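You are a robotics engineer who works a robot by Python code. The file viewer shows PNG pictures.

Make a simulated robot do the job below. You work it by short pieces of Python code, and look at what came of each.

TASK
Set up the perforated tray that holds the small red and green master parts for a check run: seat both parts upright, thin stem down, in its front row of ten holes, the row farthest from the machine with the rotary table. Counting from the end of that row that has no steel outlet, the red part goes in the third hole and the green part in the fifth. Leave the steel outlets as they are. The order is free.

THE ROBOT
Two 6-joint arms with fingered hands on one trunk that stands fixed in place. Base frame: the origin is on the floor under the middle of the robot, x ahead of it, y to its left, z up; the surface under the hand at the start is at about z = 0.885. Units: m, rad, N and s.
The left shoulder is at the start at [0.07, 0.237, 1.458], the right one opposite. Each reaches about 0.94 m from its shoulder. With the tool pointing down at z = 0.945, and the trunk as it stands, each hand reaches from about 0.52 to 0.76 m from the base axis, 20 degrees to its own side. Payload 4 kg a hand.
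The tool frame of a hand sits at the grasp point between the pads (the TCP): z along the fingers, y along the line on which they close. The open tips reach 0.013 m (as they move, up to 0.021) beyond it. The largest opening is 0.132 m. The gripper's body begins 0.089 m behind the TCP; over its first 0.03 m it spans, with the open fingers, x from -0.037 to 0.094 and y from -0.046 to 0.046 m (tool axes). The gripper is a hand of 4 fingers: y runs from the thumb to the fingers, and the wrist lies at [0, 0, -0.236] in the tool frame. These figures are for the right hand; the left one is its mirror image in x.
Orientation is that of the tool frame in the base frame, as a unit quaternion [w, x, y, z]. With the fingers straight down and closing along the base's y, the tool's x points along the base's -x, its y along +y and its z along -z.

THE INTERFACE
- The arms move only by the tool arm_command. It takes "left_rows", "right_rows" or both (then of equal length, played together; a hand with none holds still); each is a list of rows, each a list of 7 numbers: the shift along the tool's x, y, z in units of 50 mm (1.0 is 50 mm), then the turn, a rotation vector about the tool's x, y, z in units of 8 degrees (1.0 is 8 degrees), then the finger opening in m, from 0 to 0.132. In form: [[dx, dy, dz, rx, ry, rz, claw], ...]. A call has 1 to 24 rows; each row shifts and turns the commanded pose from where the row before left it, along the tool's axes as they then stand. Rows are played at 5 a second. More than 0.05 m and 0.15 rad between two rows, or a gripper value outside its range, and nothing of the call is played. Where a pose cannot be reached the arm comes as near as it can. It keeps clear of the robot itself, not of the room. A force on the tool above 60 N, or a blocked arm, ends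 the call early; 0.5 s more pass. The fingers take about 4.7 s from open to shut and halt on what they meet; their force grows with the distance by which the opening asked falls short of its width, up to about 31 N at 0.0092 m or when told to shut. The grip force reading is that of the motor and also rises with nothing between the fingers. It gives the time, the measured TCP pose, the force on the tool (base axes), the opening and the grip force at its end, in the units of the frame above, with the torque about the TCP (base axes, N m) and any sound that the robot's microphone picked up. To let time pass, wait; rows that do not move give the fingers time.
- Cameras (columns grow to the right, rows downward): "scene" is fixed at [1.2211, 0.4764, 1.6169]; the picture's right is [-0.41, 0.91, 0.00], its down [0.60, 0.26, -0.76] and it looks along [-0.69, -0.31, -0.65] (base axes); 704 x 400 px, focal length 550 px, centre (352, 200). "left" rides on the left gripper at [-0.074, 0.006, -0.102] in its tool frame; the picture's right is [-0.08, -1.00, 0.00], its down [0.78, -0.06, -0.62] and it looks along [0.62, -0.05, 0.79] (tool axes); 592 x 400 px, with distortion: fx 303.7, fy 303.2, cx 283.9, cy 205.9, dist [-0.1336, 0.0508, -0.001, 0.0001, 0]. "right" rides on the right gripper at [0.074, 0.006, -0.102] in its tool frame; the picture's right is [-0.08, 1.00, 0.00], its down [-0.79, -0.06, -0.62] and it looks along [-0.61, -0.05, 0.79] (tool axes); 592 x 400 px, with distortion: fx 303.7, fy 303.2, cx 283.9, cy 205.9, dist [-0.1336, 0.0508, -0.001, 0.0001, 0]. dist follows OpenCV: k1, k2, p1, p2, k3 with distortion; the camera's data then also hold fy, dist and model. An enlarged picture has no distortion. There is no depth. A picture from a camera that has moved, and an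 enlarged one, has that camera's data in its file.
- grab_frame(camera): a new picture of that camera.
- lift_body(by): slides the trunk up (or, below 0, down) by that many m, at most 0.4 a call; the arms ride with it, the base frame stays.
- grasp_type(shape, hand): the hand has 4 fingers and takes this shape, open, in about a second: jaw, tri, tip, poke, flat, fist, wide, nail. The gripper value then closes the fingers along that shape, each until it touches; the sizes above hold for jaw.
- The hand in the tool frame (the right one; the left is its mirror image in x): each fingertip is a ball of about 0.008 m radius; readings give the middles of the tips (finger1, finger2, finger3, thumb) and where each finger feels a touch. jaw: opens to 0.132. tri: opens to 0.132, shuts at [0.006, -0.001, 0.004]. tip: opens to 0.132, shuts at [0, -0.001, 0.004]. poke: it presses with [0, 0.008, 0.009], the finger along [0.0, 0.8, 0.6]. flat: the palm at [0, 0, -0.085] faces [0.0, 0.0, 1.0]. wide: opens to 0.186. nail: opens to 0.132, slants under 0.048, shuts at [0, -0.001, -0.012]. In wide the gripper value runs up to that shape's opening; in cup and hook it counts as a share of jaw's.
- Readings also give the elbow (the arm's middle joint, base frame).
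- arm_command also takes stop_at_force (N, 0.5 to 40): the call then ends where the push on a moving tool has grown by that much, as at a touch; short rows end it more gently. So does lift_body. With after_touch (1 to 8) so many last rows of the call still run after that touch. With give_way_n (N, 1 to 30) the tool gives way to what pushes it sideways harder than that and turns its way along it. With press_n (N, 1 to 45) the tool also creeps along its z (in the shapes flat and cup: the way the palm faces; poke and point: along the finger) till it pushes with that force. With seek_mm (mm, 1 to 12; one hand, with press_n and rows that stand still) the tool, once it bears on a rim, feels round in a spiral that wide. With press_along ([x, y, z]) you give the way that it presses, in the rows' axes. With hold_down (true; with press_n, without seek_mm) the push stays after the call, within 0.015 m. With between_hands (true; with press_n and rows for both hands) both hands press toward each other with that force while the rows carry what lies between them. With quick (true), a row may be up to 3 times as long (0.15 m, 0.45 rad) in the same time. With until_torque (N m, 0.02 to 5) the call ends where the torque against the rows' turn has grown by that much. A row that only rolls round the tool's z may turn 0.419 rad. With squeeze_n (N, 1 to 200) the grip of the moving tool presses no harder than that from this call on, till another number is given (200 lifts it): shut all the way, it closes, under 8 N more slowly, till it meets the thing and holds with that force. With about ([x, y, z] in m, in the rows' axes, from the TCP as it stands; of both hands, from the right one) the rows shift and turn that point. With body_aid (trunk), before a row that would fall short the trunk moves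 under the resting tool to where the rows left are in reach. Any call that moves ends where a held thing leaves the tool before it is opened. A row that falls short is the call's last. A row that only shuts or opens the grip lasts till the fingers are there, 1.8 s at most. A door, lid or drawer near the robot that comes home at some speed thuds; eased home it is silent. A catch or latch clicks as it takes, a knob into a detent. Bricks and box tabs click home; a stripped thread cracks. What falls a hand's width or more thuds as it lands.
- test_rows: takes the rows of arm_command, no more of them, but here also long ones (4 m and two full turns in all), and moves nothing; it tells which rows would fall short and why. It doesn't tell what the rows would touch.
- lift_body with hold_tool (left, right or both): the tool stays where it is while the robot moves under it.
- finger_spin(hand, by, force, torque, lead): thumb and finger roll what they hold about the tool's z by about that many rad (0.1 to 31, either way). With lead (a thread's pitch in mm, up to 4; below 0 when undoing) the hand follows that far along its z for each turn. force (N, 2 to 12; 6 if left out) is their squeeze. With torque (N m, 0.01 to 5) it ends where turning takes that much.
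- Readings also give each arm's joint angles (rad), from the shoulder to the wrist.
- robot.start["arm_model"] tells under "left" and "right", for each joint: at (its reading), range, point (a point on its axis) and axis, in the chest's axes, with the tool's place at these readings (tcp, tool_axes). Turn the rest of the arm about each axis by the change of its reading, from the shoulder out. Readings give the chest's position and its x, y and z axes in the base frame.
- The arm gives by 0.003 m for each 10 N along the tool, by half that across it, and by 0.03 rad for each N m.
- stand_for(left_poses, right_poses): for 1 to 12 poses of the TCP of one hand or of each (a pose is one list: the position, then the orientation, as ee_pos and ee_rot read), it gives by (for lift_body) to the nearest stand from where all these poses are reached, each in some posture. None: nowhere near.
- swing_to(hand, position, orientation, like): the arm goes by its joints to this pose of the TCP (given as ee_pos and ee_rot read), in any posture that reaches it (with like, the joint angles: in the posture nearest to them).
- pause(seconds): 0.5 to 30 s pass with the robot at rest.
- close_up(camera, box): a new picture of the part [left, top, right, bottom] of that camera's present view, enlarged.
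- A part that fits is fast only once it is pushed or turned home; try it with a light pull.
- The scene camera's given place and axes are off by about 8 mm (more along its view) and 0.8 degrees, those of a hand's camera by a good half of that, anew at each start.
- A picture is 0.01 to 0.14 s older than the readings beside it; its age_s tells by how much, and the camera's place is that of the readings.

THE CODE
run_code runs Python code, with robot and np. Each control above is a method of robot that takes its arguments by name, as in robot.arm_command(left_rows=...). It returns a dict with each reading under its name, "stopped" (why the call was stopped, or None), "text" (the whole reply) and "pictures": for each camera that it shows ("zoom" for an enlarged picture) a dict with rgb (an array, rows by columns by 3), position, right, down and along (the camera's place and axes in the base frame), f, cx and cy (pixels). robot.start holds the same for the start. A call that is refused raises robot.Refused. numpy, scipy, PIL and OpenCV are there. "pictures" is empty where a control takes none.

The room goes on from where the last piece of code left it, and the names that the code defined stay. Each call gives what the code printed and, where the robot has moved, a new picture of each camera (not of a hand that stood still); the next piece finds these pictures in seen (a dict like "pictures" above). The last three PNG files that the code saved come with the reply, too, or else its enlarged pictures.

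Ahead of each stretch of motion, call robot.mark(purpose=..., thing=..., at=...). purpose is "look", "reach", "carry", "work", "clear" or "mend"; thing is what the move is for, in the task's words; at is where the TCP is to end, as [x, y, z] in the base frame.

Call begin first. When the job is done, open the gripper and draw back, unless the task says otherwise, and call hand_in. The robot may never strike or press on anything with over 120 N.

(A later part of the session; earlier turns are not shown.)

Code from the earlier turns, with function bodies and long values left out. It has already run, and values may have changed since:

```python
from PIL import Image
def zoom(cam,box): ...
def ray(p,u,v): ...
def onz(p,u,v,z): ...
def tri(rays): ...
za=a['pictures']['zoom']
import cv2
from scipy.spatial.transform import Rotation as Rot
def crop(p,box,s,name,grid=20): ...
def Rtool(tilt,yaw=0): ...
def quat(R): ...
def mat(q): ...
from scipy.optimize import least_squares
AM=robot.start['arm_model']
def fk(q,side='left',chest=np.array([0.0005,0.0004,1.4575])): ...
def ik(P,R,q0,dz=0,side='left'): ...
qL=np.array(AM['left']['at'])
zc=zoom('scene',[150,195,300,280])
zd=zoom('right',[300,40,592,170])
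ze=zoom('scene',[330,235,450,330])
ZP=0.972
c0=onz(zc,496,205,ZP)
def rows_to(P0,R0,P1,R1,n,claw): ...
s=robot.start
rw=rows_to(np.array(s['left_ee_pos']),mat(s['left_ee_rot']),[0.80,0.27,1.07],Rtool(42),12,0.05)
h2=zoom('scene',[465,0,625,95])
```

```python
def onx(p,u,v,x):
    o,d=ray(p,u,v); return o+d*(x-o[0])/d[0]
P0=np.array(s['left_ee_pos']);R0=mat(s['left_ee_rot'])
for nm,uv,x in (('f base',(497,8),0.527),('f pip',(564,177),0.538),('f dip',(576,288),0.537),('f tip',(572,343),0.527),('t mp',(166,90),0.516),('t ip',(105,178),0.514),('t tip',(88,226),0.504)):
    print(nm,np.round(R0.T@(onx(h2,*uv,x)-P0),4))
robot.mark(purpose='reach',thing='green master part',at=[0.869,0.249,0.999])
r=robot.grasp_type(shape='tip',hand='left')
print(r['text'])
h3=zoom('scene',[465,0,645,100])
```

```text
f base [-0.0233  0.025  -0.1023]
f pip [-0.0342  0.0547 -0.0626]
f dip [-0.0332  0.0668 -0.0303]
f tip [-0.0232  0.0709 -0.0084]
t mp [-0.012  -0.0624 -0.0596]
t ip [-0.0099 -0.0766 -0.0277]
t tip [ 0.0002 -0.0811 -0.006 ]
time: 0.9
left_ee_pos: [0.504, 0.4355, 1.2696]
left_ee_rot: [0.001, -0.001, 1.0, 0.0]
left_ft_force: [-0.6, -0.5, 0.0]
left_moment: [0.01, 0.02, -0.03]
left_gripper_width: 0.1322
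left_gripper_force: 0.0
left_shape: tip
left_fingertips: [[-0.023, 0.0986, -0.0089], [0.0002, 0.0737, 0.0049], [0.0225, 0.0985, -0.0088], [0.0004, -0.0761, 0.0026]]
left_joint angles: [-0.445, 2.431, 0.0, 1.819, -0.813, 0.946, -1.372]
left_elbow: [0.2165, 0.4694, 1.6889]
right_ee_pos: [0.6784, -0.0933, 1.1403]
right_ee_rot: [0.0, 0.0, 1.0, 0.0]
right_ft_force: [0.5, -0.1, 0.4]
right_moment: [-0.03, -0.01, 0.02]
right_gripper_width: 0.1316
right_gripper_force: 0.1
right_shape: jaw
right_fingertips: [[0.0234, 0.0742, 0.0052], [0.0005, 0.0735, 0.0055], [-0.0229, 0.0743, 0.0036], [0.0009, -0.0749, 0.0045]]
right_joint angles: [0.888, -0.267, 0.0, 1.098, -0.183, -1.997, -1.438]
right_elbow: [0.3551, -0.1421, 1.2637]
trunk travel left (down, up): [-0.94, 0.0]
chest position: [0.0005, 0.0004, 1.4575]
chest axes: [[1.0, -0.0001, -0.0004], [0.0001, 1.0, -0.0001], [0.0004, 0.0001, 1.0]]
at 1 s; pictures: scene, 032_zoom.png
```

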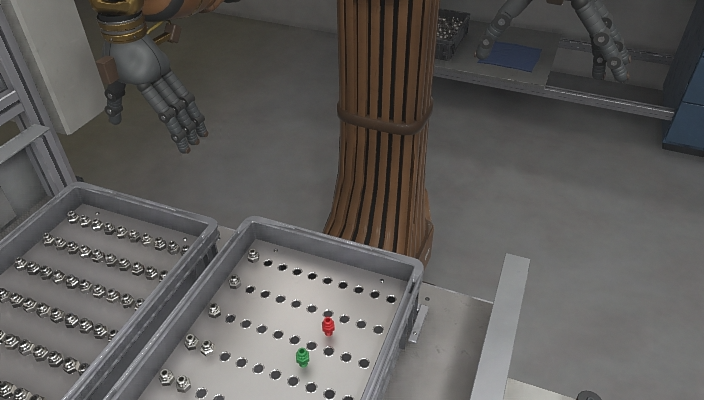

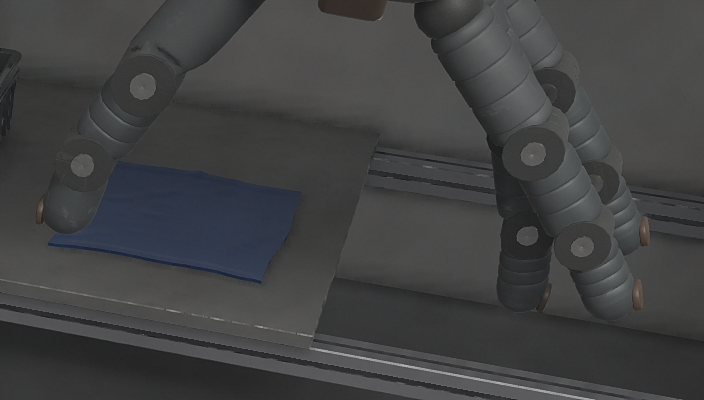

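```python
def chain(base,tip,L,sgn):
    def f(x):
        a=x[0];p=np.array(base,float);out=[p.copy()]
        for l,da in zip(L,(0,x[1],0.75*x[1])):
            a-=sgn*da;p=p+l*np.array([np.sin(a),np.cos(a)]);out.append(p.copy())
        return out
    x=least_squares(lambda x:f(x)[-1]-tip,[sgn*0.3,0.5],bounds=([-2,0],[2,2])).x
    return f(x)
_hc={}
def handpts(w):
    if w in _hc: return _hc[w]
    pts=[];names=[]
    def add(x,ch,nm):
        for (a,b),(r0,r1) in zip(zip(ch[:-1],ch[1:]),((0.0115,0.011),(0.011,0.010),(0.010,0.008))):
            for t in np.linspace(0,1,9):
                p=a+(b-a)*t;pts.append([x,p[0],p[1],r0+(r1-r0)*t]);names.append(nm)
    add(0,chain((0.029,-0.09),(w/2+0.008,0.005),(0.0495,0.0345,0.023),1),'f2')
    add(0,chain((-0.03,-0.088),(-w/2-0.010,0.004),(0.0495,0.0345,0.022),-1),'th')
    sp=chain((0.029,-0.09),(0.0986,-0.009),(0.0495,0.0345,0.023),1)
    add(0.023,sp,'f3');add(-0.023,sp,'f1')
    for x in (-0.025,0,0.025):
        for y in (-0.03,0,0.03): pts.append([x,y,-0.104,0.016]);names.append('palm')
    pts.append([-0.078,0.006,-0.105,0.02]);names.append('cam')
    _hc[w]=(np.array(pts),names);return _hc[w]
TR=dict(o=np.array([0.7228,0.266,0.972]),yaw=np.radians(3.08))
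def clear(Ppinch,R,w):
    pts,names=handpts(w)
    W=(pts[:,:3]-[0,-0.001,0.0045])@R.T+Ppinch
    Lc=(W-TR['o'])@Rot.from_euler('z',TR['yaw']).as_matrix()
    best=(1,'')
    for nm,lo,hi in (('front',(-0.059,-0.215,-0.1),(-0.042,0.088,0.039)),('side',(-0.059,0.072,-0.1),(0.345,0.088,0.039)),('side2',(-0.059,-0.215,-0.1),(0.345,-0.197,0.039))):
        q=np.maximum(np.array(lo)-Lc,Lc-np.array(hi))
        d=np.linalg.norm(np.maximum(q,0),axis=1)+np.minimum(q.max(1),0)-pts[:,3]
        i=d.argmin()
        if d[i]<best[0]:best=(d[i],nm[0]+names[i])
    return best
for nm,P in (('h3',[0.7228,0.266,0.987]),('h5',[0.7255,0.215,0.987]),('red',[0.812,0.2585,0.998]),('green',[0.870,0.2493,0.998])):
    print(nm)
    yaws=(-180,-165,-150,-120,-90,-75,-60,-50,-40,-30,-15,0,15,30)
    print('   ',' '.join(f'{y:8d}' for y in yaws))
    for t in (-20,-10,0,10,15,20,25,30,35,40,45):
        print(f'{t:3d}',' '.join('%4.0f %s'%(c[0]*1000,c[1]) for c in [clear(np.array(P),Rtool(t,y),0.022) for y in yaws]))
```

```text
h3
        -180     -165     -150     -120      -90      -75      -60      -50      -40      -30      -15        0       15       30
-20   -6 ff1   12 fth    4 fth   -8 fth   -9 fth   -7 fth   -1 fth   -9 sf3  -11 sf3   -7 sf3  -16 sf1  -12 sf1   -8 sf1   -8 ff3
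-10   -0 ff1   18 fth    8 fth   -5 fth   -8 fth   -7 fth   -3 fth  -12 sf3  -11 sf3   -7 sf3  -15 sf1   -9 sf1   -8 sf3   -8 ff3
  0    5 ff1   20 sth   13 fth   -3 fth   -8 fth   -7 fth   -5 fth  -14 sf3  -12 sf3   -8 sf3  -12 sf1   -7 sf1  -10 sf3   -6 ff3
 10    8 ff1   19 sth   17 fth   -0 fth   -8 fth   -8 fth   -7 fth  -16 sf3  -12 sf3   -8 sf1  -11 sf1   -8 sf3  -12 ff3   -5 sf1
 15   10 ff1   18 sth   19 fth    1 fth   -8 fth   -9 fth   -8 fth  -16 sf3  -12 sf3   -9 sf1   -9 sf1   -9 sf3  -14 ff3   -4 sf1
 20   12 ff1   17 sth   18 sth    2 fth   -9 fth   -9 fth   -9 fth  -16 sf3  -12 sf3  -10 sf1   -8 sf1  -10 sf3  -15 ff3   -4 sf1
 25   14 ff1   16 sth   16 sth    3 fth   -9 fth  -10 fth  -10 fth  -17 sf3  -12 sf3  -10 sf1   -9 sf3  -12 sf3  -17 ff3   -4 sf1
 30   15 ff1   14 sth   13 sth    4 fth   -9 fth  -11 fth  -11 fth  -17 sf3  -12 sf3   -9 sf3   -9 sf3  -13 sf3  -17 ff3   -4 sf1
 35   18 ff1   13 sth   11 sth    5 fth   -9 fth  -12 fth  -12 sf3  -17 sf3  -12 sf3  -10 sf3  -11 sf3  -15 sf3  -16 ff3   -4 sf1
 40   17 sth   11 sth    8 sth    6 fth  -10 fth  -12 fth  -14 sf3  -16 sf3  -12 sf3  -11 sf3  -12 sf3  -17 sf3  -15 ff3   -7 ff2
 45   16 sth    9 sth    6 sth    6 fth  -10 fth  -13 fth  -16 sf3  -16 sf3  -13 fth  -12 sf3  -14 sf3  -18 sf3  -15 ff3   -9 ff2
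h5
        -180     -165     -150     -120      -90      -75      -60      -50      -40      -30      -15        0       15       30
-20   -6 ff1   12 fth    4 fth   -8 fth   -9 fth   -7 fth   -1 fth    4 fth   10 fth   16 fth   15 sf3   15 sf3   -3 ff3   -8 ff3
-10   -0 ff1   18 fth    8 fth   -5 fth   -8 fth   -7 fth   -3 fth    2 fth    7 fth   13 fth   14 sf3   15 sf3   -6 ff3   -8 ff3
  0    5 ff1   23 fth   13 fth   -3 fth   -8 fth   -7 fth   -5 fth   -1 fth    4 fth    9 fth   13 sf3   14 sf3   -9 ff3   -6 ff3
 10    8 ff1   27 fth   17 fth   -0 fth   -8 fth   -8 fth   -7 fth   -4 fth    0 fth    5 fth   13 sf3    9 ff3  -12 ff3   -4 ff3
 15   10 ff1   28 fth   18 fth    1 fth   -8 fth   -9 fth   -8 fth   -5 fth   -2 fth    3 fth   11 fth    6 ff3  -14 ff3   -3 ff3
 20   12 ff1   29 fth   20 fth    2 fth   -9 fth   -9 fth   -9 fth   -7 fth   -3 fth    0 fth    8 fth    2 ff3  -16 ff3   -1 ff3
 25   13 ff1   30 fth   21 fth    3 fth   -9 fth  -10 fth  -10 fth   -8 fth   -5 fth   -2 fth    6 fth   -2 ff3  -18 ff3    1 ff3
 30   15 ff1   30 fth   22 fth    4 fth   -9 fth  -11 fth  -11 fth   -9 fth   -7 fth   -4 fth    3 fth   -5 ff3  -18 ff3   -1 ff2
 35   18 ff1   30 fth   23 fth    5 fth   -9 fth  -12 fth  -12 fth  -11 fth   -9 fth   -6 fth   -1 fth   -9 ff3  -17 ff3   -4 ff2
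 40   20 ff1   30 fth   23 fth    6 fth  -10 fth  -12 fth  -13 fth  -12 fth  -11 fth   -8 fth   -4 fth  -12 ff3  -17 ff3   -7 ff2
 45   22 ff1   30 fth   24 fth    6 fth  -10 fth  -13 fth  -14 fth  -13 fth  -13 fth  -10 fth   -7 fth  -16 ff3  -17 ff3   -9 ff2
red
        -180     -165     -150     -120      -90      -75      -60      -50      -40      -30      -15        0       15       30
-20   33 sth   37 sth   43 sth   58 sth   65 sf3   40 sf3   17 sf3    5 sf3   -0 sf3   -0 sf3  -10 sf1  -12 sf1  -10 sf1  -10 sf1
-10   34 sth   36 sth   41 sth   56 sth   61 sf3   36 sf3   14 sf3    1 sf3   -4 sf3   -4 sf3  -11 sf1  -10 sf1   -8 sf1  -10 sf1
  0   35 sth   35 sth   39 sth   53 sth   58 sf3   33 sf3   11 sf3   -2 sf3   -7 sf3   -7 sf3   -7 sf1   -7 sf1   -7 sf3   -7 sf1
 10   35 sth   34 sth   37 sth   48 sth   52 sf3   30 sf3    9 sf3   -4 sf3  -12 sf3  -11 sf3   -8 sf3   -9 sf3  -12 sf3   -4 sf1
 15   35 sth   34 sth   35 sth   46 sth   49 sf3   28 sf3    8 sf3   -4 sf3  -14 sf3  -12 sf3   -9 sf3  -10 sf3  -14 sf3   -2 sf1
 20   35 sth   33 sth   34 sth   43 sth   45 sf3   26 sf3    7 sf3   -5 sf3  -14 sf3  -12 sf3  -10 sf3  -11 sf3  -16 sf3   -1 sf3
 25   34 sth   32 sth   32 sth   40 sth   41 sf3   23 sf3    5 sf3   -5 sf3  -15 sf3  -13 sf3  -11 sf3  -13 sf3  -16 sf3   -1 sf3
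 30   34 sth   30 sth   30 sth   36 sth   36 sf3   20 sf3    4 sf3   -6 sf3  -15 sf3  -14 sf3  -12 sf3  -14 sf3  -16 sf3   -0 sf3
 35   33 sth   29 sth   27 sth   33 sth   30 sf3   17 sf3    2 sf3   -7 sf3  -15 sf3  -15 sf3  -13 sf3  -15 sf3  -16 sf3   -0 sf3
 40   33 sth   27 sth   25 sth   29 sth   24 sf3   12 sf3   -0 sf3   -8 sf3  -15 sf3  -15 sf3  -15 sf3  -17 sf3  -16 sf3   -1 sf3
 45   32 sth   25 sth   22 sth   25 sth   18 sf3    8 sf3   -3 sf3  -10 sf3  -15 sf3  -16 sf3  -16 sf3  -17 sf3  -16 sf3   -1 sf3
green
        -180     -165     -150     -120      -90      -75      -60      -50      -40      -30      -15        0       15       30
-20   45 sth   49 sth   55 sth   70 sth   68 scam   52 sf3   29 sf3   16 sf3    6 sf3    0 sf3   -0 sf3   -9 sf1  -14 sf1  -12 sf1
-10   46 sth   48 sth   53 sth   68 sth   74 sf3   48 sf3   26 sf3   13 sf3    3 sf3   -3 sf3   -4 sf3  -10 sf1  -12 sf1  -12 sf1
  0   46 sth   47 sth   51 sth   65 sth   70 sf3   46 sf3   23 sf3   10 sf3    0 sf3   -7 sf3   -7 sf3   -7 sf3   -7 sf1   -7 sf1
 10   46 sth   46 sth   48 sth   60 sth   64 sf3   43 sf3   21 sf3    9 sf3   -1 sf3   -9 sf3  -12 sf3  -12 sf3   -4 sf1   -4 sf1
 15   46 sth   45 sth   46 sth   57 sth   61 sf3   40 sf3   20 sf3    8 sf3   -2 sf3   -9 sf3  -14 sf3  -12 sf3   -4 sf3   -2 sf1
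 20   46 sth   44 sth   44 sth   54 sth   56 sf3   38 sf3   19 sf3    8 sf3   -2 sf3   -9 sf3  -14 sf3  -12 sf3   -3 sf3   -0 sf1
 25   46 sth   43 sth   42 sth   50 sth   51 sf3   35 sf3   18 sf3    7 sf3   -2 sf3   -9 sf3  -14 sf3  -12 sf3   -3 sf3    1 sf1
 30   45 sth   41 sth   40 sth   47 sth   46 sf3   31 sf3   16 sf3    6 sf3   -2 sf3   -9 sf3  -14 sf3  -12 sf3   -3 sf3    2 sf1
 35   45 sth   40 sth   37 sth   43 sth   40 sf3   27 sf3   14 sf3    5 sf3   -2 sf3   -9 sf3  -14 sf3  -12 sf3   -3 sf3    4 sf1
 40   44 sth   38 sth   35 sth   38 spalm   34 sf3   23 sf3   11 sf3    4 sf3   -3 sf3   -9 sf3  -14 sf3  -12 sf3   -3 sf3    5 sf1
 45   43 sth   36 sth   32 sth   30 spalm   27 sf3   18 sf3    8 sf3    2 sf3   -3 sf3   -9 sf3  -14 sf3  -12 sf3   -4 sf3    6 sf1
at 1 s; pictures: none, as the robot has not moved
```

```python
for nm,P in (('h3',[0.7228,0.266,0.987]),('h5',[0.7255,0.215,0.987]),('red',[0.812,0.2585,0.998]),('green',[0.870,0.2493,0.998])):
    print(nm)
    yaws=(-185,-180,-175,-172,-169,-166,-163,-160,-155,-150)
    print('   ',' '.join(f'{y:8d}' for y in yaws))
    for t in (-35,-32,-30,-28,-25,-20,-16):
        print(f'{t:3d}',' '.join('%4.0f %s'%(c[0]*1000,c[1]) for c in [clear(np.array(P),Rtool(t,y),0.024) for y in yaws]))
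qg=[1.2,0,0,0.6,0,-1.3,-1.57]
for dz in (-0.15,-0.2,-0.25):
    for P,t,y in (([0.87,0.249,0.998],-28,-180),([0.87,0.249,0.998],-30,-180),([0.87,0.249,1.04],-30,-180),([0.812,0.2585,0.998],-17,-180),([0.812,0.2585,0.998],-20,-150),([0.7255,0.215,0.987],-30,-166),([0.7255,0.215,1.04],-30,-166),([0.7228,0.266,0.987],-18,-166),([0.7228,0.266,1.04],-18,-166),([0.7228,0.266,1.04],-24,-166)):
        q,e,el=ik(np.array(P),Rtool(t,y),qg,dz)
        print(dz,t,y,P,np.round(q,2),round(e,4),np.round(el,2))
for t in (-26,-28,-30,-32,-34):
    print(t,robot.stand_for(left_poses=[[0.87,0.249,0.998]+quat(Rtool(t,-180))])['text'])
zb=zoom('scene',[400,230,704,400])
```

```text
h3
        -185     -180     -175     -172     -169     -166     -163     -160     -155     -150
-35  -18 ff1  -14 ff1  -10 ff1   -7 ff1   -4 ff1   -2 ff1    1 ff1   -0 fth   -3 fth   -5 fth
-32  -16 ff1  -13 ff1   -8 ff1   -5 ff1   -2 ff1    1 ff1    3 fth    2 fth   -1 fth   -3 fth
-30  -16 ff1  -12 ff1   -7 ff1   -3 ff1   -0 ff1    3 ff1    5 fth    3 fth    0 fth   -2 fth
-28  -15 ff1  -11 ff1   -5 ff1   -2 ff1    2 ff1    5 ff1    6 fth    4 fth    2 fth   -1 fth
-25  -14 ff1   -9 ff1   -3 ff1    1 ff1    4 ff1    8 ff1    8 fth    6 fth    3 fth    1 fth
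-20  -12 ff1   -6 ff1    1 ff1    5 ff1    8 ff1   12 ff1   11 fth    9 fth    6 fth    3 fth
-16  -10 ff1   -4 ff1    3 ff1    7 ff1   12 ff1   15 fth   13 fth   11 fth    8 fth    5 fth
h5
        -185     -180     -175     -172     -169     -166     -163     -160     -155     -150
-35  -18 ff1  -14 ff1  -10 ff1   -7 ff1   -4 ff1   -2 ff1    1 ff1   -0 fth   -3 fth   -5 fth
-32  -16 ff1  -13 ff1   -8 ff1   -5 ff1   -2 ff1    1 ff1    3 fth    2 fth   -1 fth   -3 fth
-30  -16 ff1  -12 ff1   -7 ff1   -3 ff1   -0 ff1    3 ff1    5 fth    3 fth    0 fth   -2 fth
-28  -15 ff1  -11 ff1   -5 ff1   -2 ff1    2 ff1    5 ff1    6 fth    4 fth    1 fth   -1 fth
-25  -14 ff1   -9 ff1   -3 ff1    1 ff1    4 ff1    8 ff1    8 fth    6 fth    3 fth    1 fth
-20  -12 ff1   -6 ff1    1 ff1    5 ff1    8 ff1   12 ff1   11 fth    9 fth    6 fth    3 fth
-16  -10 ff1   -4 ff1    3 ff1    7 ff1   11 ff1   15 fth   13 fth   11 fth    8 fth    5 fth
red
        -185     -180     -175     -172     -169     -166     -163     -160     -155     -150
-35   12 fcam   12 fcam   12 fcam   12 fcam   13 fcam   13 fcam   13 fcam   14 fcam   16 fcam   18 fcam
-32   19 fcam   19 fcam   19 fcam   19 fcam   19 fcam   20 fcam   20 fcam   21 fcam   23 fcam   25 fcam
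-30   24 fcam   24 fcam   24 fcam   24 fcam   24 fcam   24 fcam   25 fcam   26 fcam   27 fcam   29 fcam
-28   28 fcam   28 fcam   28 fcam   28 fcam   29 fcam   29 fcam   30 fcam   30 fcam   32 fcam   34 fcam
-25   32 sth   32 sth   33 sth   34 sth   35 sth   36 fcam   37 fcam   37 fcam   39 fcam   41 fcam
-20   32 sth   33 sth   34 sth   34 sth   35 sth   36 sth   37 sth   38 sth   40 sth   42 sth
-16   33 sth   33 sth   34 sth   34 sth   35 sth   36 sth   37 sth   38 sth   39 sth   41 sth
green
        -185     -180     -175     -172     -169     -166     -163     -160     -155     -150
-35   40 sth   42 sth   44 sth   45 sth   46 sth   48 sth   49 sth   51 sth   54 sth   56 sth
-32   41 sth   42 sth   44 sth   45 sth   47 sth   48 sth   49 sth   51 sth   53 sth   56 sth
-30   42 sth   43 sth   44 sth   45 sth   47 sth   48 sth   49 sth   51 sth   53 sth   56 sth
-28   42 sth   43 sth   45 sth   46 sth   47 sth   48 sth   49 sth   50 sth   53 sth   55 sth
-25   43 sth   44 sth   45 sth   46 sth   47 sth   48 sth   49 sth   50 sth   52 sth   55 sth
-20   44 sth   44 sth   45 sth   46 sth   47 sth   48 sth   49 sth   50 sth   52 sth   54 sth
-16   44 sth   45 sth   45 sth   46 sth   47 sth   47 sth   48 sth   49 sth   51 sth   53 sth
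-0.15 -28 -180 [0.87, 0.249, 0.998] [ 1.21  0.02  0.    0.45  0.01 -1.16 -1.59] 0.0 [0.42 0.24 1.21]
-0.15 -30 -180 [0.87, 0.249, 0.998] [ 1.14  0.02  0.    0.56  0.02 -1.18 -1.59] 0.0 [0.41 0.24 1.19]
-0.15 -30 -180 [0.87, 0.249, 1.04] [ 1.17  0.02  0.    0.63  0.02 -1.28 -1.59] 0.0 [0.41 0.24 1.2 ]
-0.15 -17 -180 [0.812, 0.2585, 0.998] [ 1.1   0.03  0.    0.71  0.02 -1.51 -1.6 ] 0.0 [0.4  0.25 1.17]
-0.15 -20 -150 [0.812, 0.2585, 0.998] [ 1.09 -0.03  0.    0.71 -0.19 -1.51 -1.04] 0.0 [0.4  0.23 1.17]
-0.15 -30 -166 [0.7255, 0.215, 0.987] [ 0.63 -0.12  0.    1.5  -0.24 -1.62 -1.35] 0.0 [0.3  0.19 1.04]
-0.15 -30 -166 [0.7255, 0.215, 1.04] [ 0.7  -0.13  0.    1.54 -0.25 -1.73 -1.37] 0.0 [0.32 0.19 1.06]
-0.15 -18 -166 [0.7228, 0.266, 0.987] [ 0.76  0.02  0.    1.33 -0.05 -1.78 -1.36] 0.0 [0.34 0.25 1.07]
-0.15 -18 -166 [0.7228, 0.266, 1.04] [ 0.83  0.02  0.    1.36 -0.06 -1.89 -1.37] 0.0 [0.36 0.25 1.09]
-0.15 -24 -166 [0.7228, 0.266, 1.04] [ 0.76  0.01  0.    1.47 -0.09 -1.82 -1.37] 0.0 [0.34 0.24 1.07]
-0.2 -28 -180 [0.87, 0.249, 0.998] [ 1.23  0.02  0.    0.54  0.01 -1.29 -1.59] 0.0 [0.42 0.24 1.17]
-0.2 -30 -180 [0.87, 0.249, 0.998] [ 1.18  0.02  0.    0.64  0.02 -1.29 -1.59] 0.0 [0.41 0.24 1.15]
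-0.2 -30 -180 [0.87, 0.249, 1.04] [ 1.23  0.02  0.    0.67  0.01 -1.37 -1.59] 0.0 [0.42 0.24 1.17]
-0.2 -17 -180 [0.812, 0.2585, 0.998] [ 1.15  0.03  0.    0.75  0.02 -1.61 -1.6 ] 0.0 [0.41 0.25 1.14]
-0.2 -20 -150 [0.812, 0.2585, 0.998] [ 1.14 -0.03  0.    0.76 -0.19 -1.6  -1.06] 0.0 [0.41 0.23 1.14]
-0.2 -30 -166 [0.7255, 0.215, 0.987] [ 0.7  -0.13  0.    1.54 -0.25 -1.72 -1.37] 0.0 [0.32 0.19 1.01]
-0.2 -30 -166 [0.7255, 0.215, 1.04] [ 0.79 -0.13  0.    1.55 -0.25 -1.83 -1.39] 0.0 [0.34 0.19 1.03]
-0.2 -18 -166 [0.7228, 0.266, 0.987] [ 0.83  0.02  0.    1.36 -0.06 -1.88 -1.37] 0.0 [0.36 0.25 1.04]
-0.2 -18 -166 [0.7228, 0.266, 1.04] [ 0.92  0.02  0.    1.37 -0.06 -1.98 -1.38] 0.0 [0.37 0.25 1.06]
-0.2 -24 -166 [0.7228, 0.266, 1.04] [ 0.85  0.01  0.    1.48 -0.09 -1.92 -1.38] 0.0 [0.36 0.24 1.04]
-0.25 -28 -180 [0.87, 0.249, 0.998] [ 1.29  0.02  0.    0.57  0.01 -1.37 -1.59] 0.0 [0.42 0.24 1.14]
-0.25 -30 -180 [0.87, 0.249, 0.998] [ 1.24  0.02  0.    0.67  0.01 -1.38 -1.59] 0.0 [0.42 0.24 1.12]
-0.25 -30 -180 [0.87, 0.249, 1.04] [ 1.3   0.02  0.    0.66  0.01 -1.44 -1.59] 0.0 [0.42 0.24 1.14]
-0.25 -17 -180 [0.812, 0.2585, 0.998] [ 1.22  0.03  0.    0.76  0.02 -1.69 -1.6 ] 0.0 [0.42 0.25 1.12]
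-0.25 -20 -150 [0.812, 0.2585, 0.998] [ 1.21 -0.03  0.    0.77 -0.19 -1.68 -1.07] 0.0 [0.42 0.23 1.11]
-0.25 -30 -166 [0.7255, 0.215, 0.987] [ 0.78 -0.13  0.    1.55 -0.25 -1.82 -1.39] 0.0 [0.34 0.19 0.98]
-0.25 -30 -166 [0.7255, 0.215, 1.04] [ 0.88 -0.13  0.    1.55 -0.26 -1.92 -1.4 ] 0.0 [0.36 0.19 1.01]
-0.25 -18 -166 [0.7228, 0.266, 0.987] [ 0.91  0.02  0.    1.37 -0.06 -1.97 -1.38] 0.0 [0.37 0.25 1.01]
-0.25 -18 -166 [0.7228, 0.266, 1.04] [ 0.99  0.02  0.    1.36 -0.07 -2.01 -1.38] 0.0123 [0.39 0.25 1.04]
-0.25 -24 -166 [0.7228, 0.266, 1.04] [ 0.94  0.01  0.    1.47 -0.1  -2.   -1.39] 0.0 [0.38 0.24 1.02]
-26 by: None
-28 by: None
-30 by: None
-32 by: None
-34 by: None
at 1 s; pictures: scene, 039_zoom.png
```

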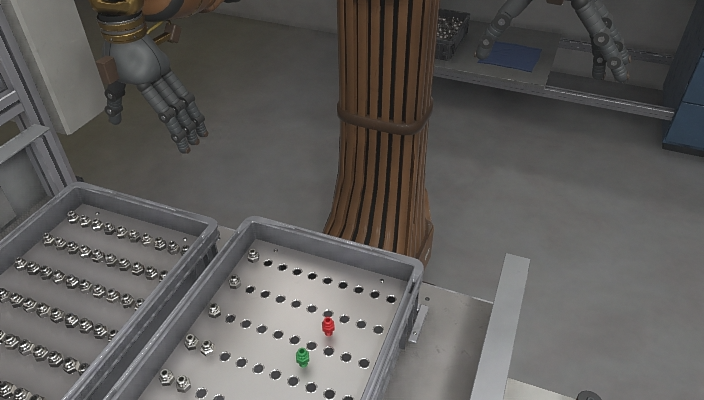

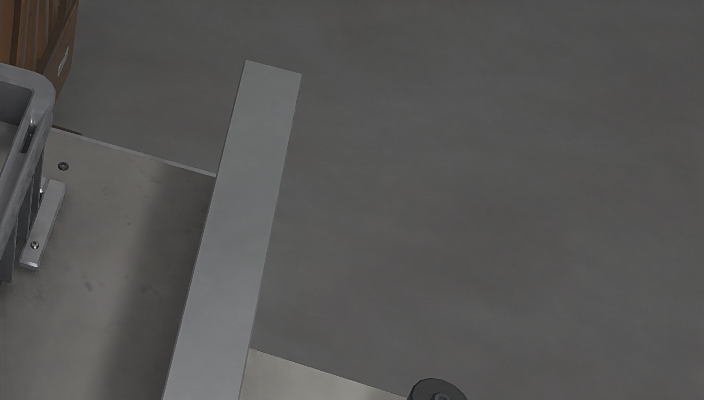

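```python
PL=np.array(s['left_ee_pos']);RL=mat(s['left_ee_rot'])
for t in (-22,-24,-26,-28,-30):
    rw=rows_to(PL,RL,[0.87,0.249,0.998+0.18],Rtool(t,-178),1,0.05)
    print(t,robot.test_rows(left_rows=rw)['text'].split('\n')[0])
print('bar end',[np.round(onz(zb,273,66,z),3) for z in (0.9,0.95,1.0,1.1,1.2)],'table edge',onz(zb,150,154,0.885))
q1,e,el=ik(np.array([0.76,0.25,1.27]),Rtool(-27,-172),qg,0)
print(q1,e)
for t in np.linspace(0,1,11):
    p,R,pts=fk(qL+(q1-qL)*t);print(np.round(p,3),np.round(R[:,2],2),np.round(pts[3],2))
PR=np.array(s['right_ee_pos']);RR=mat(s['right_ee_rot'])
for P,t in (([0.68,-0.13,1.29],35),([0.66,-0.16,1.30],40),([0.62,-0.2,1.28],45),([0.58,-0.2,1.22],45)):
    rw=rows_to(PR,RR,P,Rtool(t,0),8,0.132)
    print(P,t,robot.test_rows(right_rows=rw)['text'].split('\n')[0])
```

```text
-22 left hand would fall short: row 1 (row 1: joint 2 at its end (1 is at the shoulder); short by 0.391 m and 2.88 rad; no clear posture reaches the last pose from here; it does with the tool turned by [0.017, -0.524, 0.0] rad about the base axes; with body_aid the robot looks for a place from which the rows are in reach)
-24 left hand would fall short: row 1 (row 1: joint 2 at its end (1 is at the shoulder); short by 0.392 m and 2.88 rad; the last pose is in reach with the trunk moved by -0.05 m; with body_aid the robot looks for a place from which the rows are in reach)
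-26 left hand would fall short: row 1 (row 1: joint 2 at its end (1 is at the shoulder); short by 0.392 m and 2.897 rad; another posture of the arm reaches the last pose; with body_aid the robot looks for a place from which the rows are in reach)
-28 left hand would fall short: row 1 (row 1: joint 2 at its end (1 is at the shoulder); short by 0.393 m and 2.897 rad; another posture of the arm reaches the last pose; with body_aid the robot looks for a place from which the rows are in reach)
-30 left hand would fall short: row 1 (row 1: joint 2 at its end (1 is at the shoulder); short by 0.393 m and 2.897 rad; another posture of the arm reaches the last pose; with body_aid the robot looks for a place from which the rows are in reach)
bar end [array([0.48 , 0.472, 0.9  ]), array([0.532, 0.472, 0.95 ]), array([0.583, 0.473, 1.   ]), array([0.687, 0.473, 1.1  ]), array([0.79 , 0.474, 1.2  ])] table edge [0.5903438  0.40659034 0.885     ]
[ 0.94899434 -0.00405414  0.          1.35747707 -0.06926268 -1.83892174
 -1.4626079 ] 2.0528302638786983e-15
[0.504 0.436 1.271] [ 0.  0. -1.] [0.22 0.47 1.69]
[0.585 0.439 1.319] [ 0.44 -0.25 -0.86] [0.16 0.53 1.65]
[0.646 0.474 1.395] [ 0.79 -0.32 -0.52] [0.12 0.57 1.58]
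[0.676 0.541 1.467] [ 0.98 -0.19 -0.11] [0.1  0.59 1.5 ]
[0.678 0.624 1.502] [0.98 0.09 0.18] [0.11 0.59 1.42]
[0.67  0.695 1.484] [0.87 0.42 0.27] [0.13 0.57 1.34]
[0.674 0.723 1.42 ] [0.74 0.66 0.13] [0.18 0.53 1.28]
[0.699 0.688 1.338] [ 0.65  0.74 -0.17] [0.23 0.47 1.24]
[0.737 0.586 1.271] [ 0.6   0.63 -0.49] [0.29 0.4  1.23]
[0.766 0.43  1.246] [ 0.56  0.37 -0.74] [0.34 0.32 1.24]
[0.76 0.25 1.27] [ 0.45  0.06 -0.89] [0.38 0.24 1.27]
[0.68, -0.13, 1.29] 35 right hand would fall short: row 4, 5, 6, 7, 8 (row 4: the arm would meet the robot's body; short by 0.008 m and 0.035 rad; no clear posture reaches the last pose from here; it does with the tool turned by [0.209, 0.0, 0.157] rad about the base axes; with body_aid the robot looks for a place from which the rows are in reach)
[0.66, -0.16, 1.3] 40 right hand would fall short: row 4, 5, 6, 7 (row 4: the arm would meet the robot's body; short by 0.009 m and 0.035 rad; the last pose is in reach with the trunk moved by -0.05 m; with body_aid the robot looks for a place from which the rows are in reach)
[0.62, -0.2, 1.28] 45 right hand would fall short: row 2, 5, 6 (row 2: joint 5 at its end (1 is at the shoulder); short by 0.025 m and 0.087 rad; another posture of the arm reaches the last pose; with body_aid the robot looks for a place from which the rows are in reach)
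[0.58, -0.2, 1.22] 45 right hand would fall short: row 2, 3, 4, 5, 6, 7, 8 (row 2: the arm would meet the robot's body; short by 0.006 m and 0.017 rad; no clear posture reaches the last pose from here; it does with the tool turned by [0.122, 0.192, 0.14] rad about the base axes; with body_aid the robot looks for a place from which the rows are in reach)
at 1 s; pictures: scene
```

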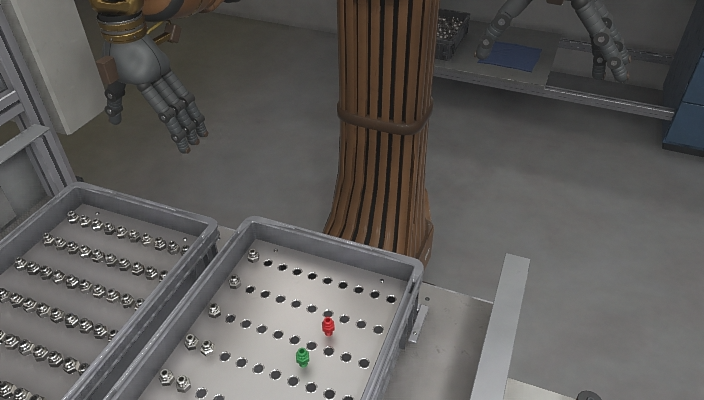

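```python
for P,t in (([0.76,-0.11,1.28],30),([0.75,-0.12,1.28],28),([0.74,-0.13,1.28],28),([0.73,-0.15,1.28],28),([0.76,-0.10,1.28],25)):
    rw=rows_to(PR,RR,P,Rtool(t,0),6,0.132)
    print(P,t,robot.test_rows(right_rows=rw)['text'].split('\n')[0])
def proj(p,X):
    d=np.array(X)-p['position'];z=d@p['along']
    return np.array([p['cx']+p['f']*(d@p['right'])/z,p['cy']+p['f']*(d@p['down'])/z])
CAMP=np.array([-0.074,0.006,-0.102])
pl=s['pictures']['left']
CAMR=RL.T@np.array([pl['right'],pl['down'],pl['along']]).T
def camat(P,R):
    C=R@CAMR
    return dict(position=np.array(P)+R@CAMP,right=C[:,0],down=C[:,1],along=C[:,2],f=303.7,cx=283.9,cy=205.9)
for P,t in (([0.76,0.25,1.09],-27),([0.74,0.24,1.09],-27),([0.78,0.25,1.08],-27)):
    c=camat(P,Rtool(t,-172));print(c['position'],c['along'])
    print([np.round(proj(c,X)) for X in ([0.7228,0.266,0.972],[0.7255,0.215,0.972],[0.812,0.2585,1.0],[0.87,0.249,1.0],[0.68,0.25,1.011],P)])
```

```text
[0.76, -0.11, 1.28] 30 every row is in reach
[0.75, -0.12, 1.28] 28 every row is in reach
[0.74, -0.13, 1.28] 28 every row is in reach
[0.73, -0.15, 1.28] 28 every row is in reach
[0.76, -0.1, 1.28] 25 every row is in reach
[0.64968585 0.22843739 1.14728737] [ 0.89127552  0.17198243 -0.41953446]
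[array([342., -56.]), array([234., -78.]), array([286., 113.]), array([261., 157.]), array([ 351., -170.]), array([285., 194.])]
[0.62968585 0.21843739 1.14728737] [ 0.89127552  0.17198243 -0.41953446]
[array([346.,  -8.]), array([251., -25.]), array([293., 133.]), array([268., 170.]), array([355., -76.]), array([285., 194.])]
[0.66968585 0.22843739 1.13728737] [ 0.89127552  0.17198243 -0.41953446]
[array([ 362., -100.]), array([ 235., -129.]), array([292., 104.]), array([263., 154.]), array([ 391., -291.]), array([285., 194.])]
at 1 s; pictures: scene
```

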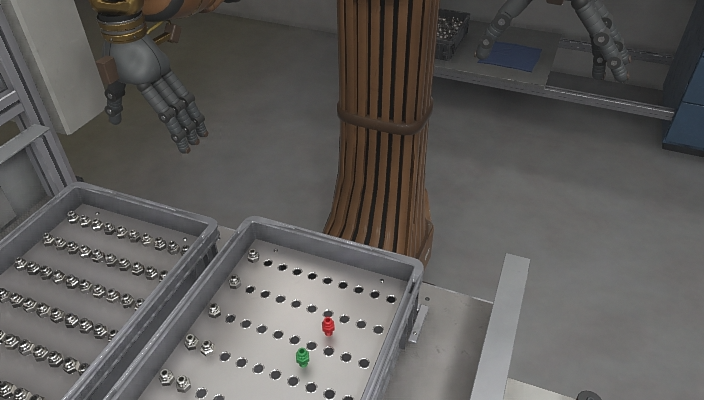

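```python
for P,t,y in (([0.68,-0.08,1.28],35,62),([0.68,-0.08,1.28],40,62),([0.70,-0.08,1.28],35,60),([0.67,-0.08,1.28],42,65),([0.70,-0.09,1.28],40,62)):
    rw=rows_to(PR,RR,P,Rtool(t,y),10,0.132)
    print(P,t,y,robot.test_rows(right_rows=rw)['text'].split('\n')[0], np.round(np.array(P)+Rtool(t,y)@[0.074,0.006,-0.102],3))
```

```text
[0.68, -0.08, 1.28] 35 62 every row is in reach [ 0.619 -0.182  1.321]
[0.68, -0.08, 1.28] 40 62 every row is in reach [ 0.617 -0.185  1.311]
[0.7, -0.08, 1.28] 35 60 every row is in reach [ 0.635 -0.18   1.321]
[0.67, -0.08, 1.28] 42 65 every row is in reach [ 0.612 -0.189  1.306]
[0.7, -0.09, 1.28] 40 62 every row is in reach [ 0.637 -0.195  1.311]
at 1 s; pictures: scene
```

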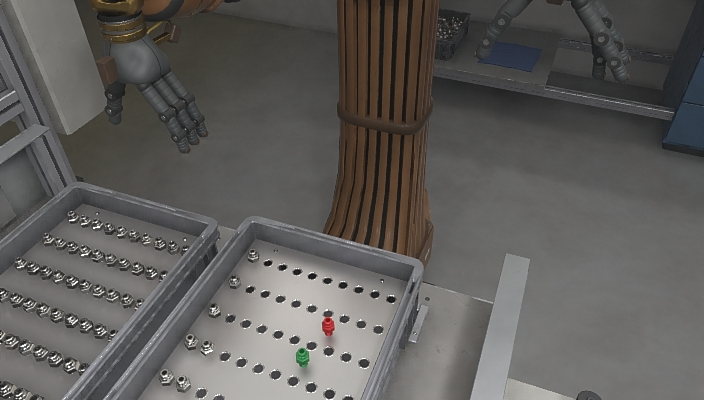

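```python
tiles=[zoom('scene',b) for b in ([245,245,362,311],[300,255,417,321],[215,290,332,356],[290,300,407,366],[205,334,322,400],[275,334,392,400])]
robot.mark(purpose='clear',thing='idle right hand, up from the other tray before the trunk is lowered',at=[0.68,-0.08,1.28])
r=robot.arm_command(right_rows=rows_to(PR,RR,[0.68,-0.08,1.28],Rtool(35,62),10,0.132))
print(r['text'])
rp1=r['pictures']['right']
```

```text
time: 3.4
left_ee_pos: [0.504, 0.4352, 1.2698]
left_ee_rot: [0.001, -0.001, 1.0, 0.0]
left_ft_force: [-0.2, 0.2, -0.4]
left_moment: [-0.02, 0.03, 0.04]
left_gripper_width: 0.1322
left_gripper_force: 0.1
left_shape: tip
left_fingertips: [[-0.023, 0.102, -0.013], [0.0002, 0.0737, 0.0049], [0.0225, 0.1014, -0.0123], [0.0008, -0.0753, 0.0043]]
left_joint angles: [-0.445, 2.431, 0.0, 1.819, -0.812, 0.946, -1.374]
left_elbow: [0.2165, 0.4694, 1.6889]
right_ee_pos: [0.6804, -0.0808, 1.2801]
right_ee_rot: [0.258, -0.492, 0.816, 0.156]
right_ft_force: [-0.2, -0.8, 0.5]
right_moment: [0.01, -0.01, 0.01]
right_gripper_width: 0.1316
right_gripper_force: 0.0
right_shape: jaw
right_fingertips: [[0.0234, 0.0742, 0.0052], [0.0005, 0.0735, 0.0055], [-0.0229, 0.0743, 0.0036], [0.0009, -0.0749, 0.0045]]
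right_joint angles: [0.853, -0.091, 0.0, 1.534, 0.503, -1.995, -2.297]
right_elbow: [0.3594, -0.2007, 1.2472]
right joints allow a turn about the tool's z of: [5.236, -0.698]
trunk travel left (down, up): [-0.94, 0.0]
chest position: [0.0005, 0.0002, 1.4575]
chest axes: [[1.0, -0.0001, -0.0003], [0.0001, 1.0, 0.0], [0.0003, 0.0, 1.0]]
Traceback (most recent call last):
  File "code15", line 6, in <module>
    rp1=r['pictures']['right']
        ~~~~~~~~~~~~~^^^^^^^^^
KeyError: 'right'
at 3 s; pictures: scene, right, 066_zoom.png, 067_zoom.png, 068_zoom.png
```

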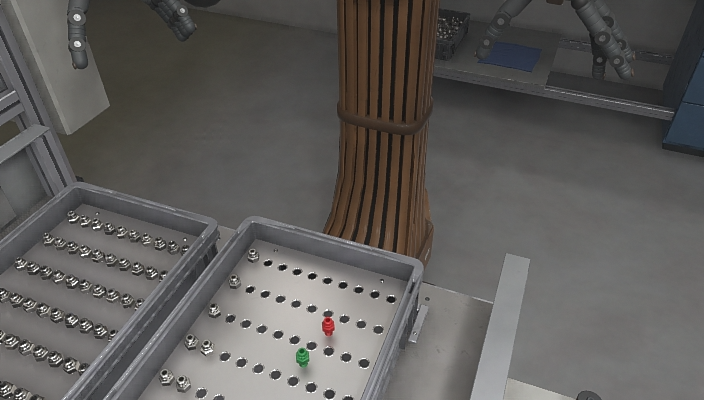

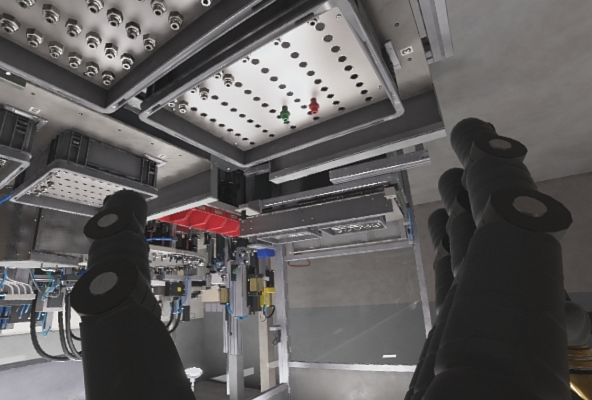

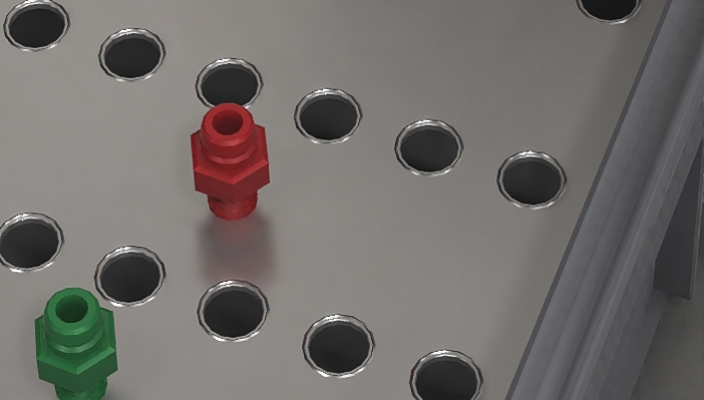

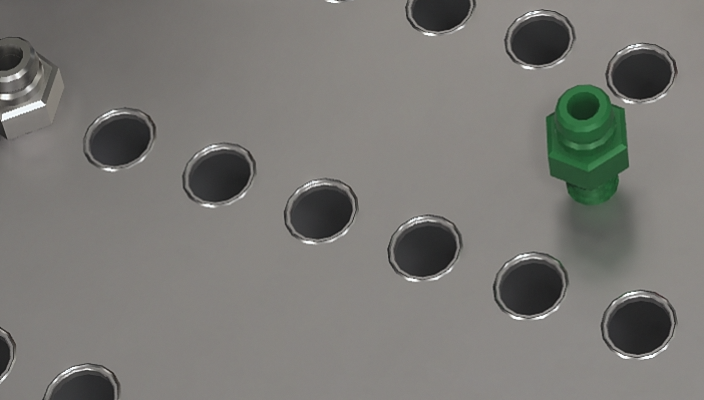

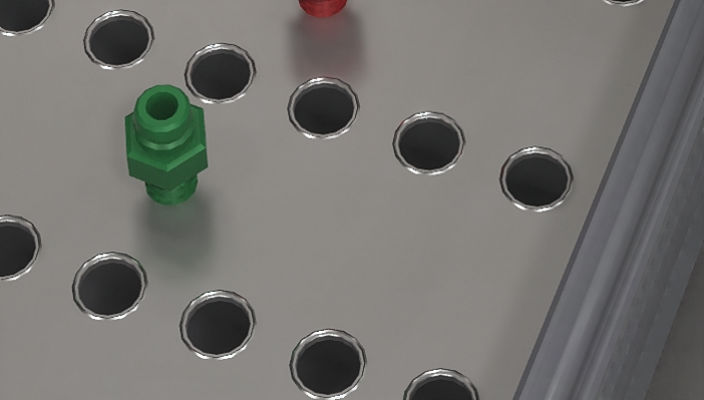

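```python
rp1=seen['right']; st1=r
Image.fromarray(cv2.resize(rp1['rgb'][::-1,::-1],None,fx=2,fy=2,interpolation=cv2.INTER_CUBIC)).save('r_up.png')
r1a=zoom('right',[250,25,385,125])
r1b=zoom('right',[265,80,345,135])
Image.fromarray(r1a['rgb']).save('r1a.png');Image.fromarray(r1b['rgb']).save('r1b.png')
```

```text
at 3 s; pictures: r_up.png, r1a.png, r1b.png
```

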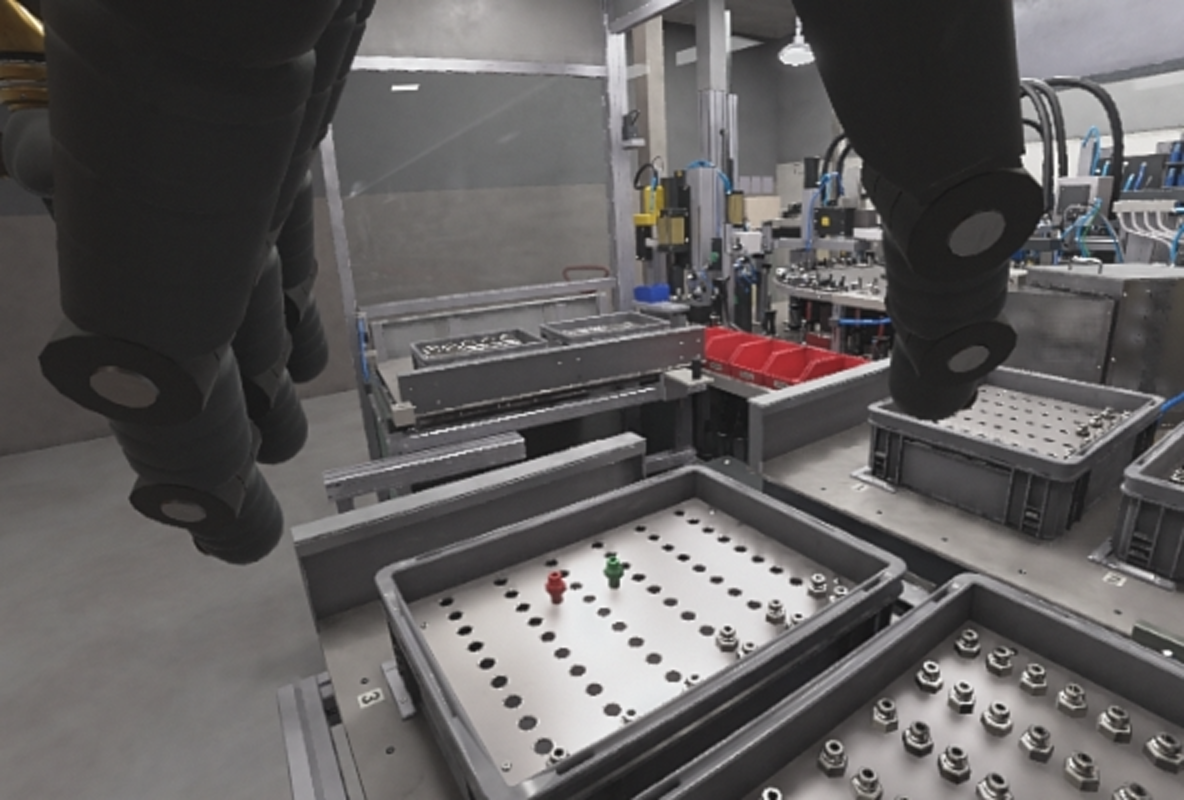

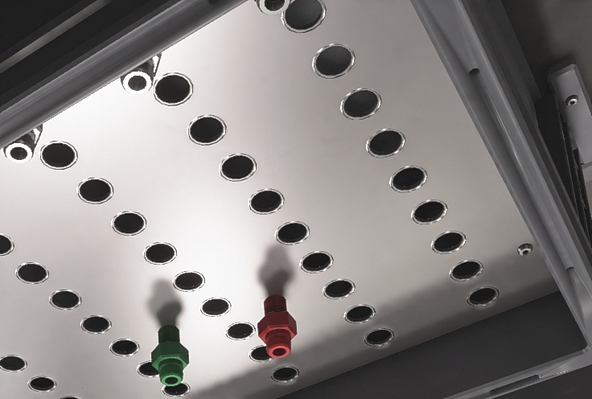

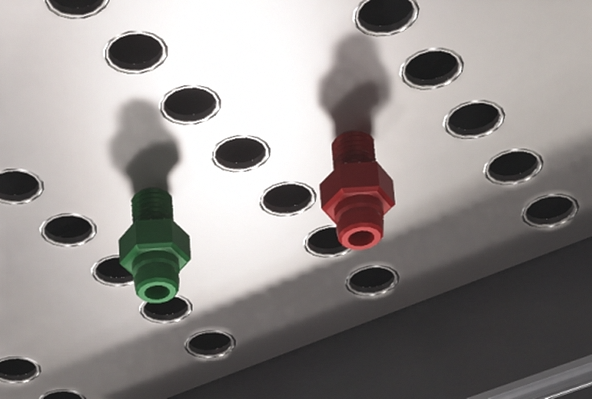

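```python
Ppre=np.array([0.72,0.24,1.255]);Rpre=Rtool(-27,-168)
q1,e,el=ik(Ppre,Rpre,qg,0);print(np.round(q1,3),e)
robot.mark(purpose='reach',thing='red master part',at=[0.812,0.2585,0.998])
r=robot.swing_to(hand='left',position=[float(x) for x in Ppre],orientation=quat(Rpre),like=[float(x) for x in q1])
print(r['text']);st2=r
```

```text
[ 0.834 -0.048  0.     1.543 -0.148 -1.914 -1.416] 1.008642877547683e-09
time: 12.3
left_ee_pos: [0.7209, 0.2408, 1.2552]
left_ee_rot: [-0.023, 0.967, 0.101, 0.232]
left_ft_force: [0.0, -0.3, 1.0]
left_moment: [0.0, -0.02, -0.02]
left_gripper_width: 0.1322
left_gripper_force: 0.0
left_shape: tip
left_fingertips: [[-0.0228, 0.1024, -0.0122], [0.0002, 0.0737, 0.0049], [0.0225, 0.1014, -0.0123], [0.0008, -0.0753, 0.0043]]
left_joint angles: [0.836, -0.047, 0.0, 1.543, -0.145, -1.915, -1.415]
left_elbow: [0.3534, 0.2201, 1.2417]
right_ee_pos: [0.6805, -0.0799, 1.28]
right_ee_rot: [0.258, -0.492, 0.817, 0.156]
right_ft_force: [0.6, 0.1, 0.6]
right_moment: [-0.02, 0.01, -0.01]
right_gripper_width: 0.1316
right_gripper_force: 0.0
right_shape: jaw
right_fingertips: [[0.0234, 0.0742, 0.0052], [0.0005, 0.0735, 0.0055], [-0.0229, 0.0743, 0.0036], [0.0009, -0.0749, 0.0045]]
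right_joint angles: [0.855, -0.091, 0.0, 1.531, 0.503, -1.993, -2.293]
right_elbow: [0.3626, -0.2026, 1.2494]
trunk travel left (down, up): [-0.94, 0.0]
chest position: [0.0005, 0.0002, 1.4575]
chest axes: [[1.0, -0.0001, -0.0004], [0.0001, 1.0, 0.0], [0.0004, 0.0, 1.0]]
at 12 s; pictures: scene, left
```

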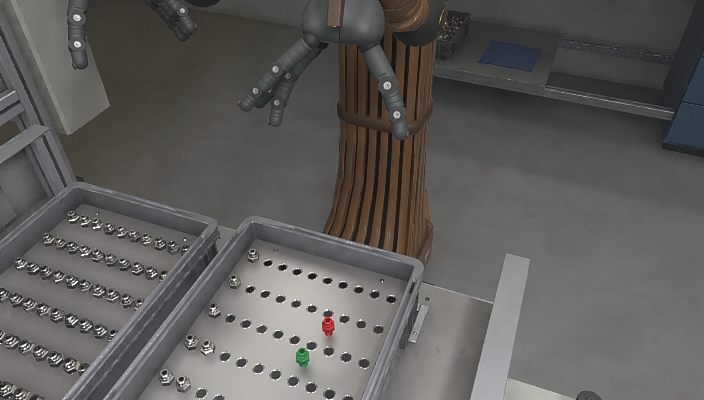

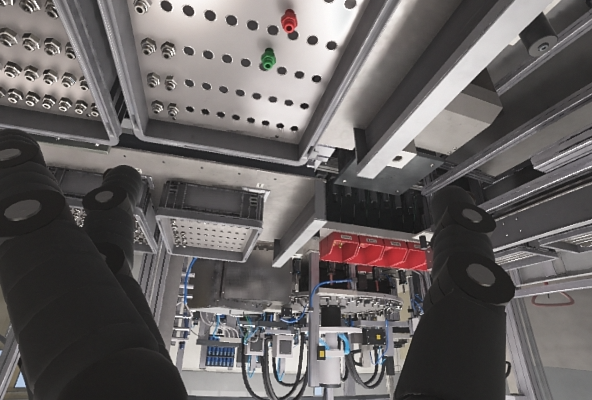

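```python
l2a=zoom('left',[200,0,340,95]);l2b=zoom('left',[180,60,320,150])
s2a=zoom('scene',[225,55,330,135]);s2b=zoom('scene',[345,65,450,145])
r2full=robot.grab_frame(camera='right')['pictures']['right']
robot.mark(purpose='reach',thing='red master part',at=[0.812,0.2585,0.998])
r=robot.lift_body(by=-0.18)
print(r['text']);st3=r
Image.fromarray(np.hstack([l2a['rgb'],l2b['rgb']])).save('a.png');Image.fromarray(np.hstack([s2a['rgb'],s2b['rgb']])).save('b.png')
```

```text
time: 15.1
left_ee_pos: [0.7204, 0.2404, 1.0765]
left_ee_rot: [-0.023, 0.967, 0.101, 0.232]
left_ft_force: [-1.0, -0.2, 1.0]
left_moment: [0.03, 0.01, -0.02]
left_gripper_width: 0.1322
left_gripper_force: 0.0
left_shape: tip
left_fingertips: [[-0.0228, 0.1024, -0.0122], [0.0002, 0.0737, 0.0049], [0.0225, 0.1014, -0.0123], [0.0008, -0.0753, 0.0043]]
left_joint angles: [0.834, -0.047, 0.0, 1.546, -0.147, -1.916, -1.415]
left_elbow: [0.3533, 0.221, 1.0616]
right_ee_pos: [0.6803, -0.0795, 1.1006]
right_ee_rot: [0.258, -0.492, 0.817, 0.156]
right_ft_force: [-0.3, 0.1, 0.3]
right_moment: [-0.01, -0.04, -0.04]
right_gripper_width: 0.1316
right_gripper_force: 0.1
right_shape: jaw
right_fingertips: [[0.0234, 0.0742, 0.0052], [0.0005, 0.0735, 0.0055], [-0.0229, 0.0743, 0.0036], [0.0009, -0.0749, 0.0045]]
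right_joint angles: [0.855, -0.091, 0.0, 1.531, 0.503, -1.993, -2.293]
right_elbow: [0.3609, -0.2059, 1.0699]
trunk travel left (down, up): [-0.76, 0.18]
chest position: [0.0006, -0.0001, 1.2786]
chest axes: [[1.0, -0.0001, 0.0001], [0.0001, 1.0, 0.0], [-0.0001, 0.0, 1.0]]
at 15 s; pictures: scene, right, left, a.png, b.png
```

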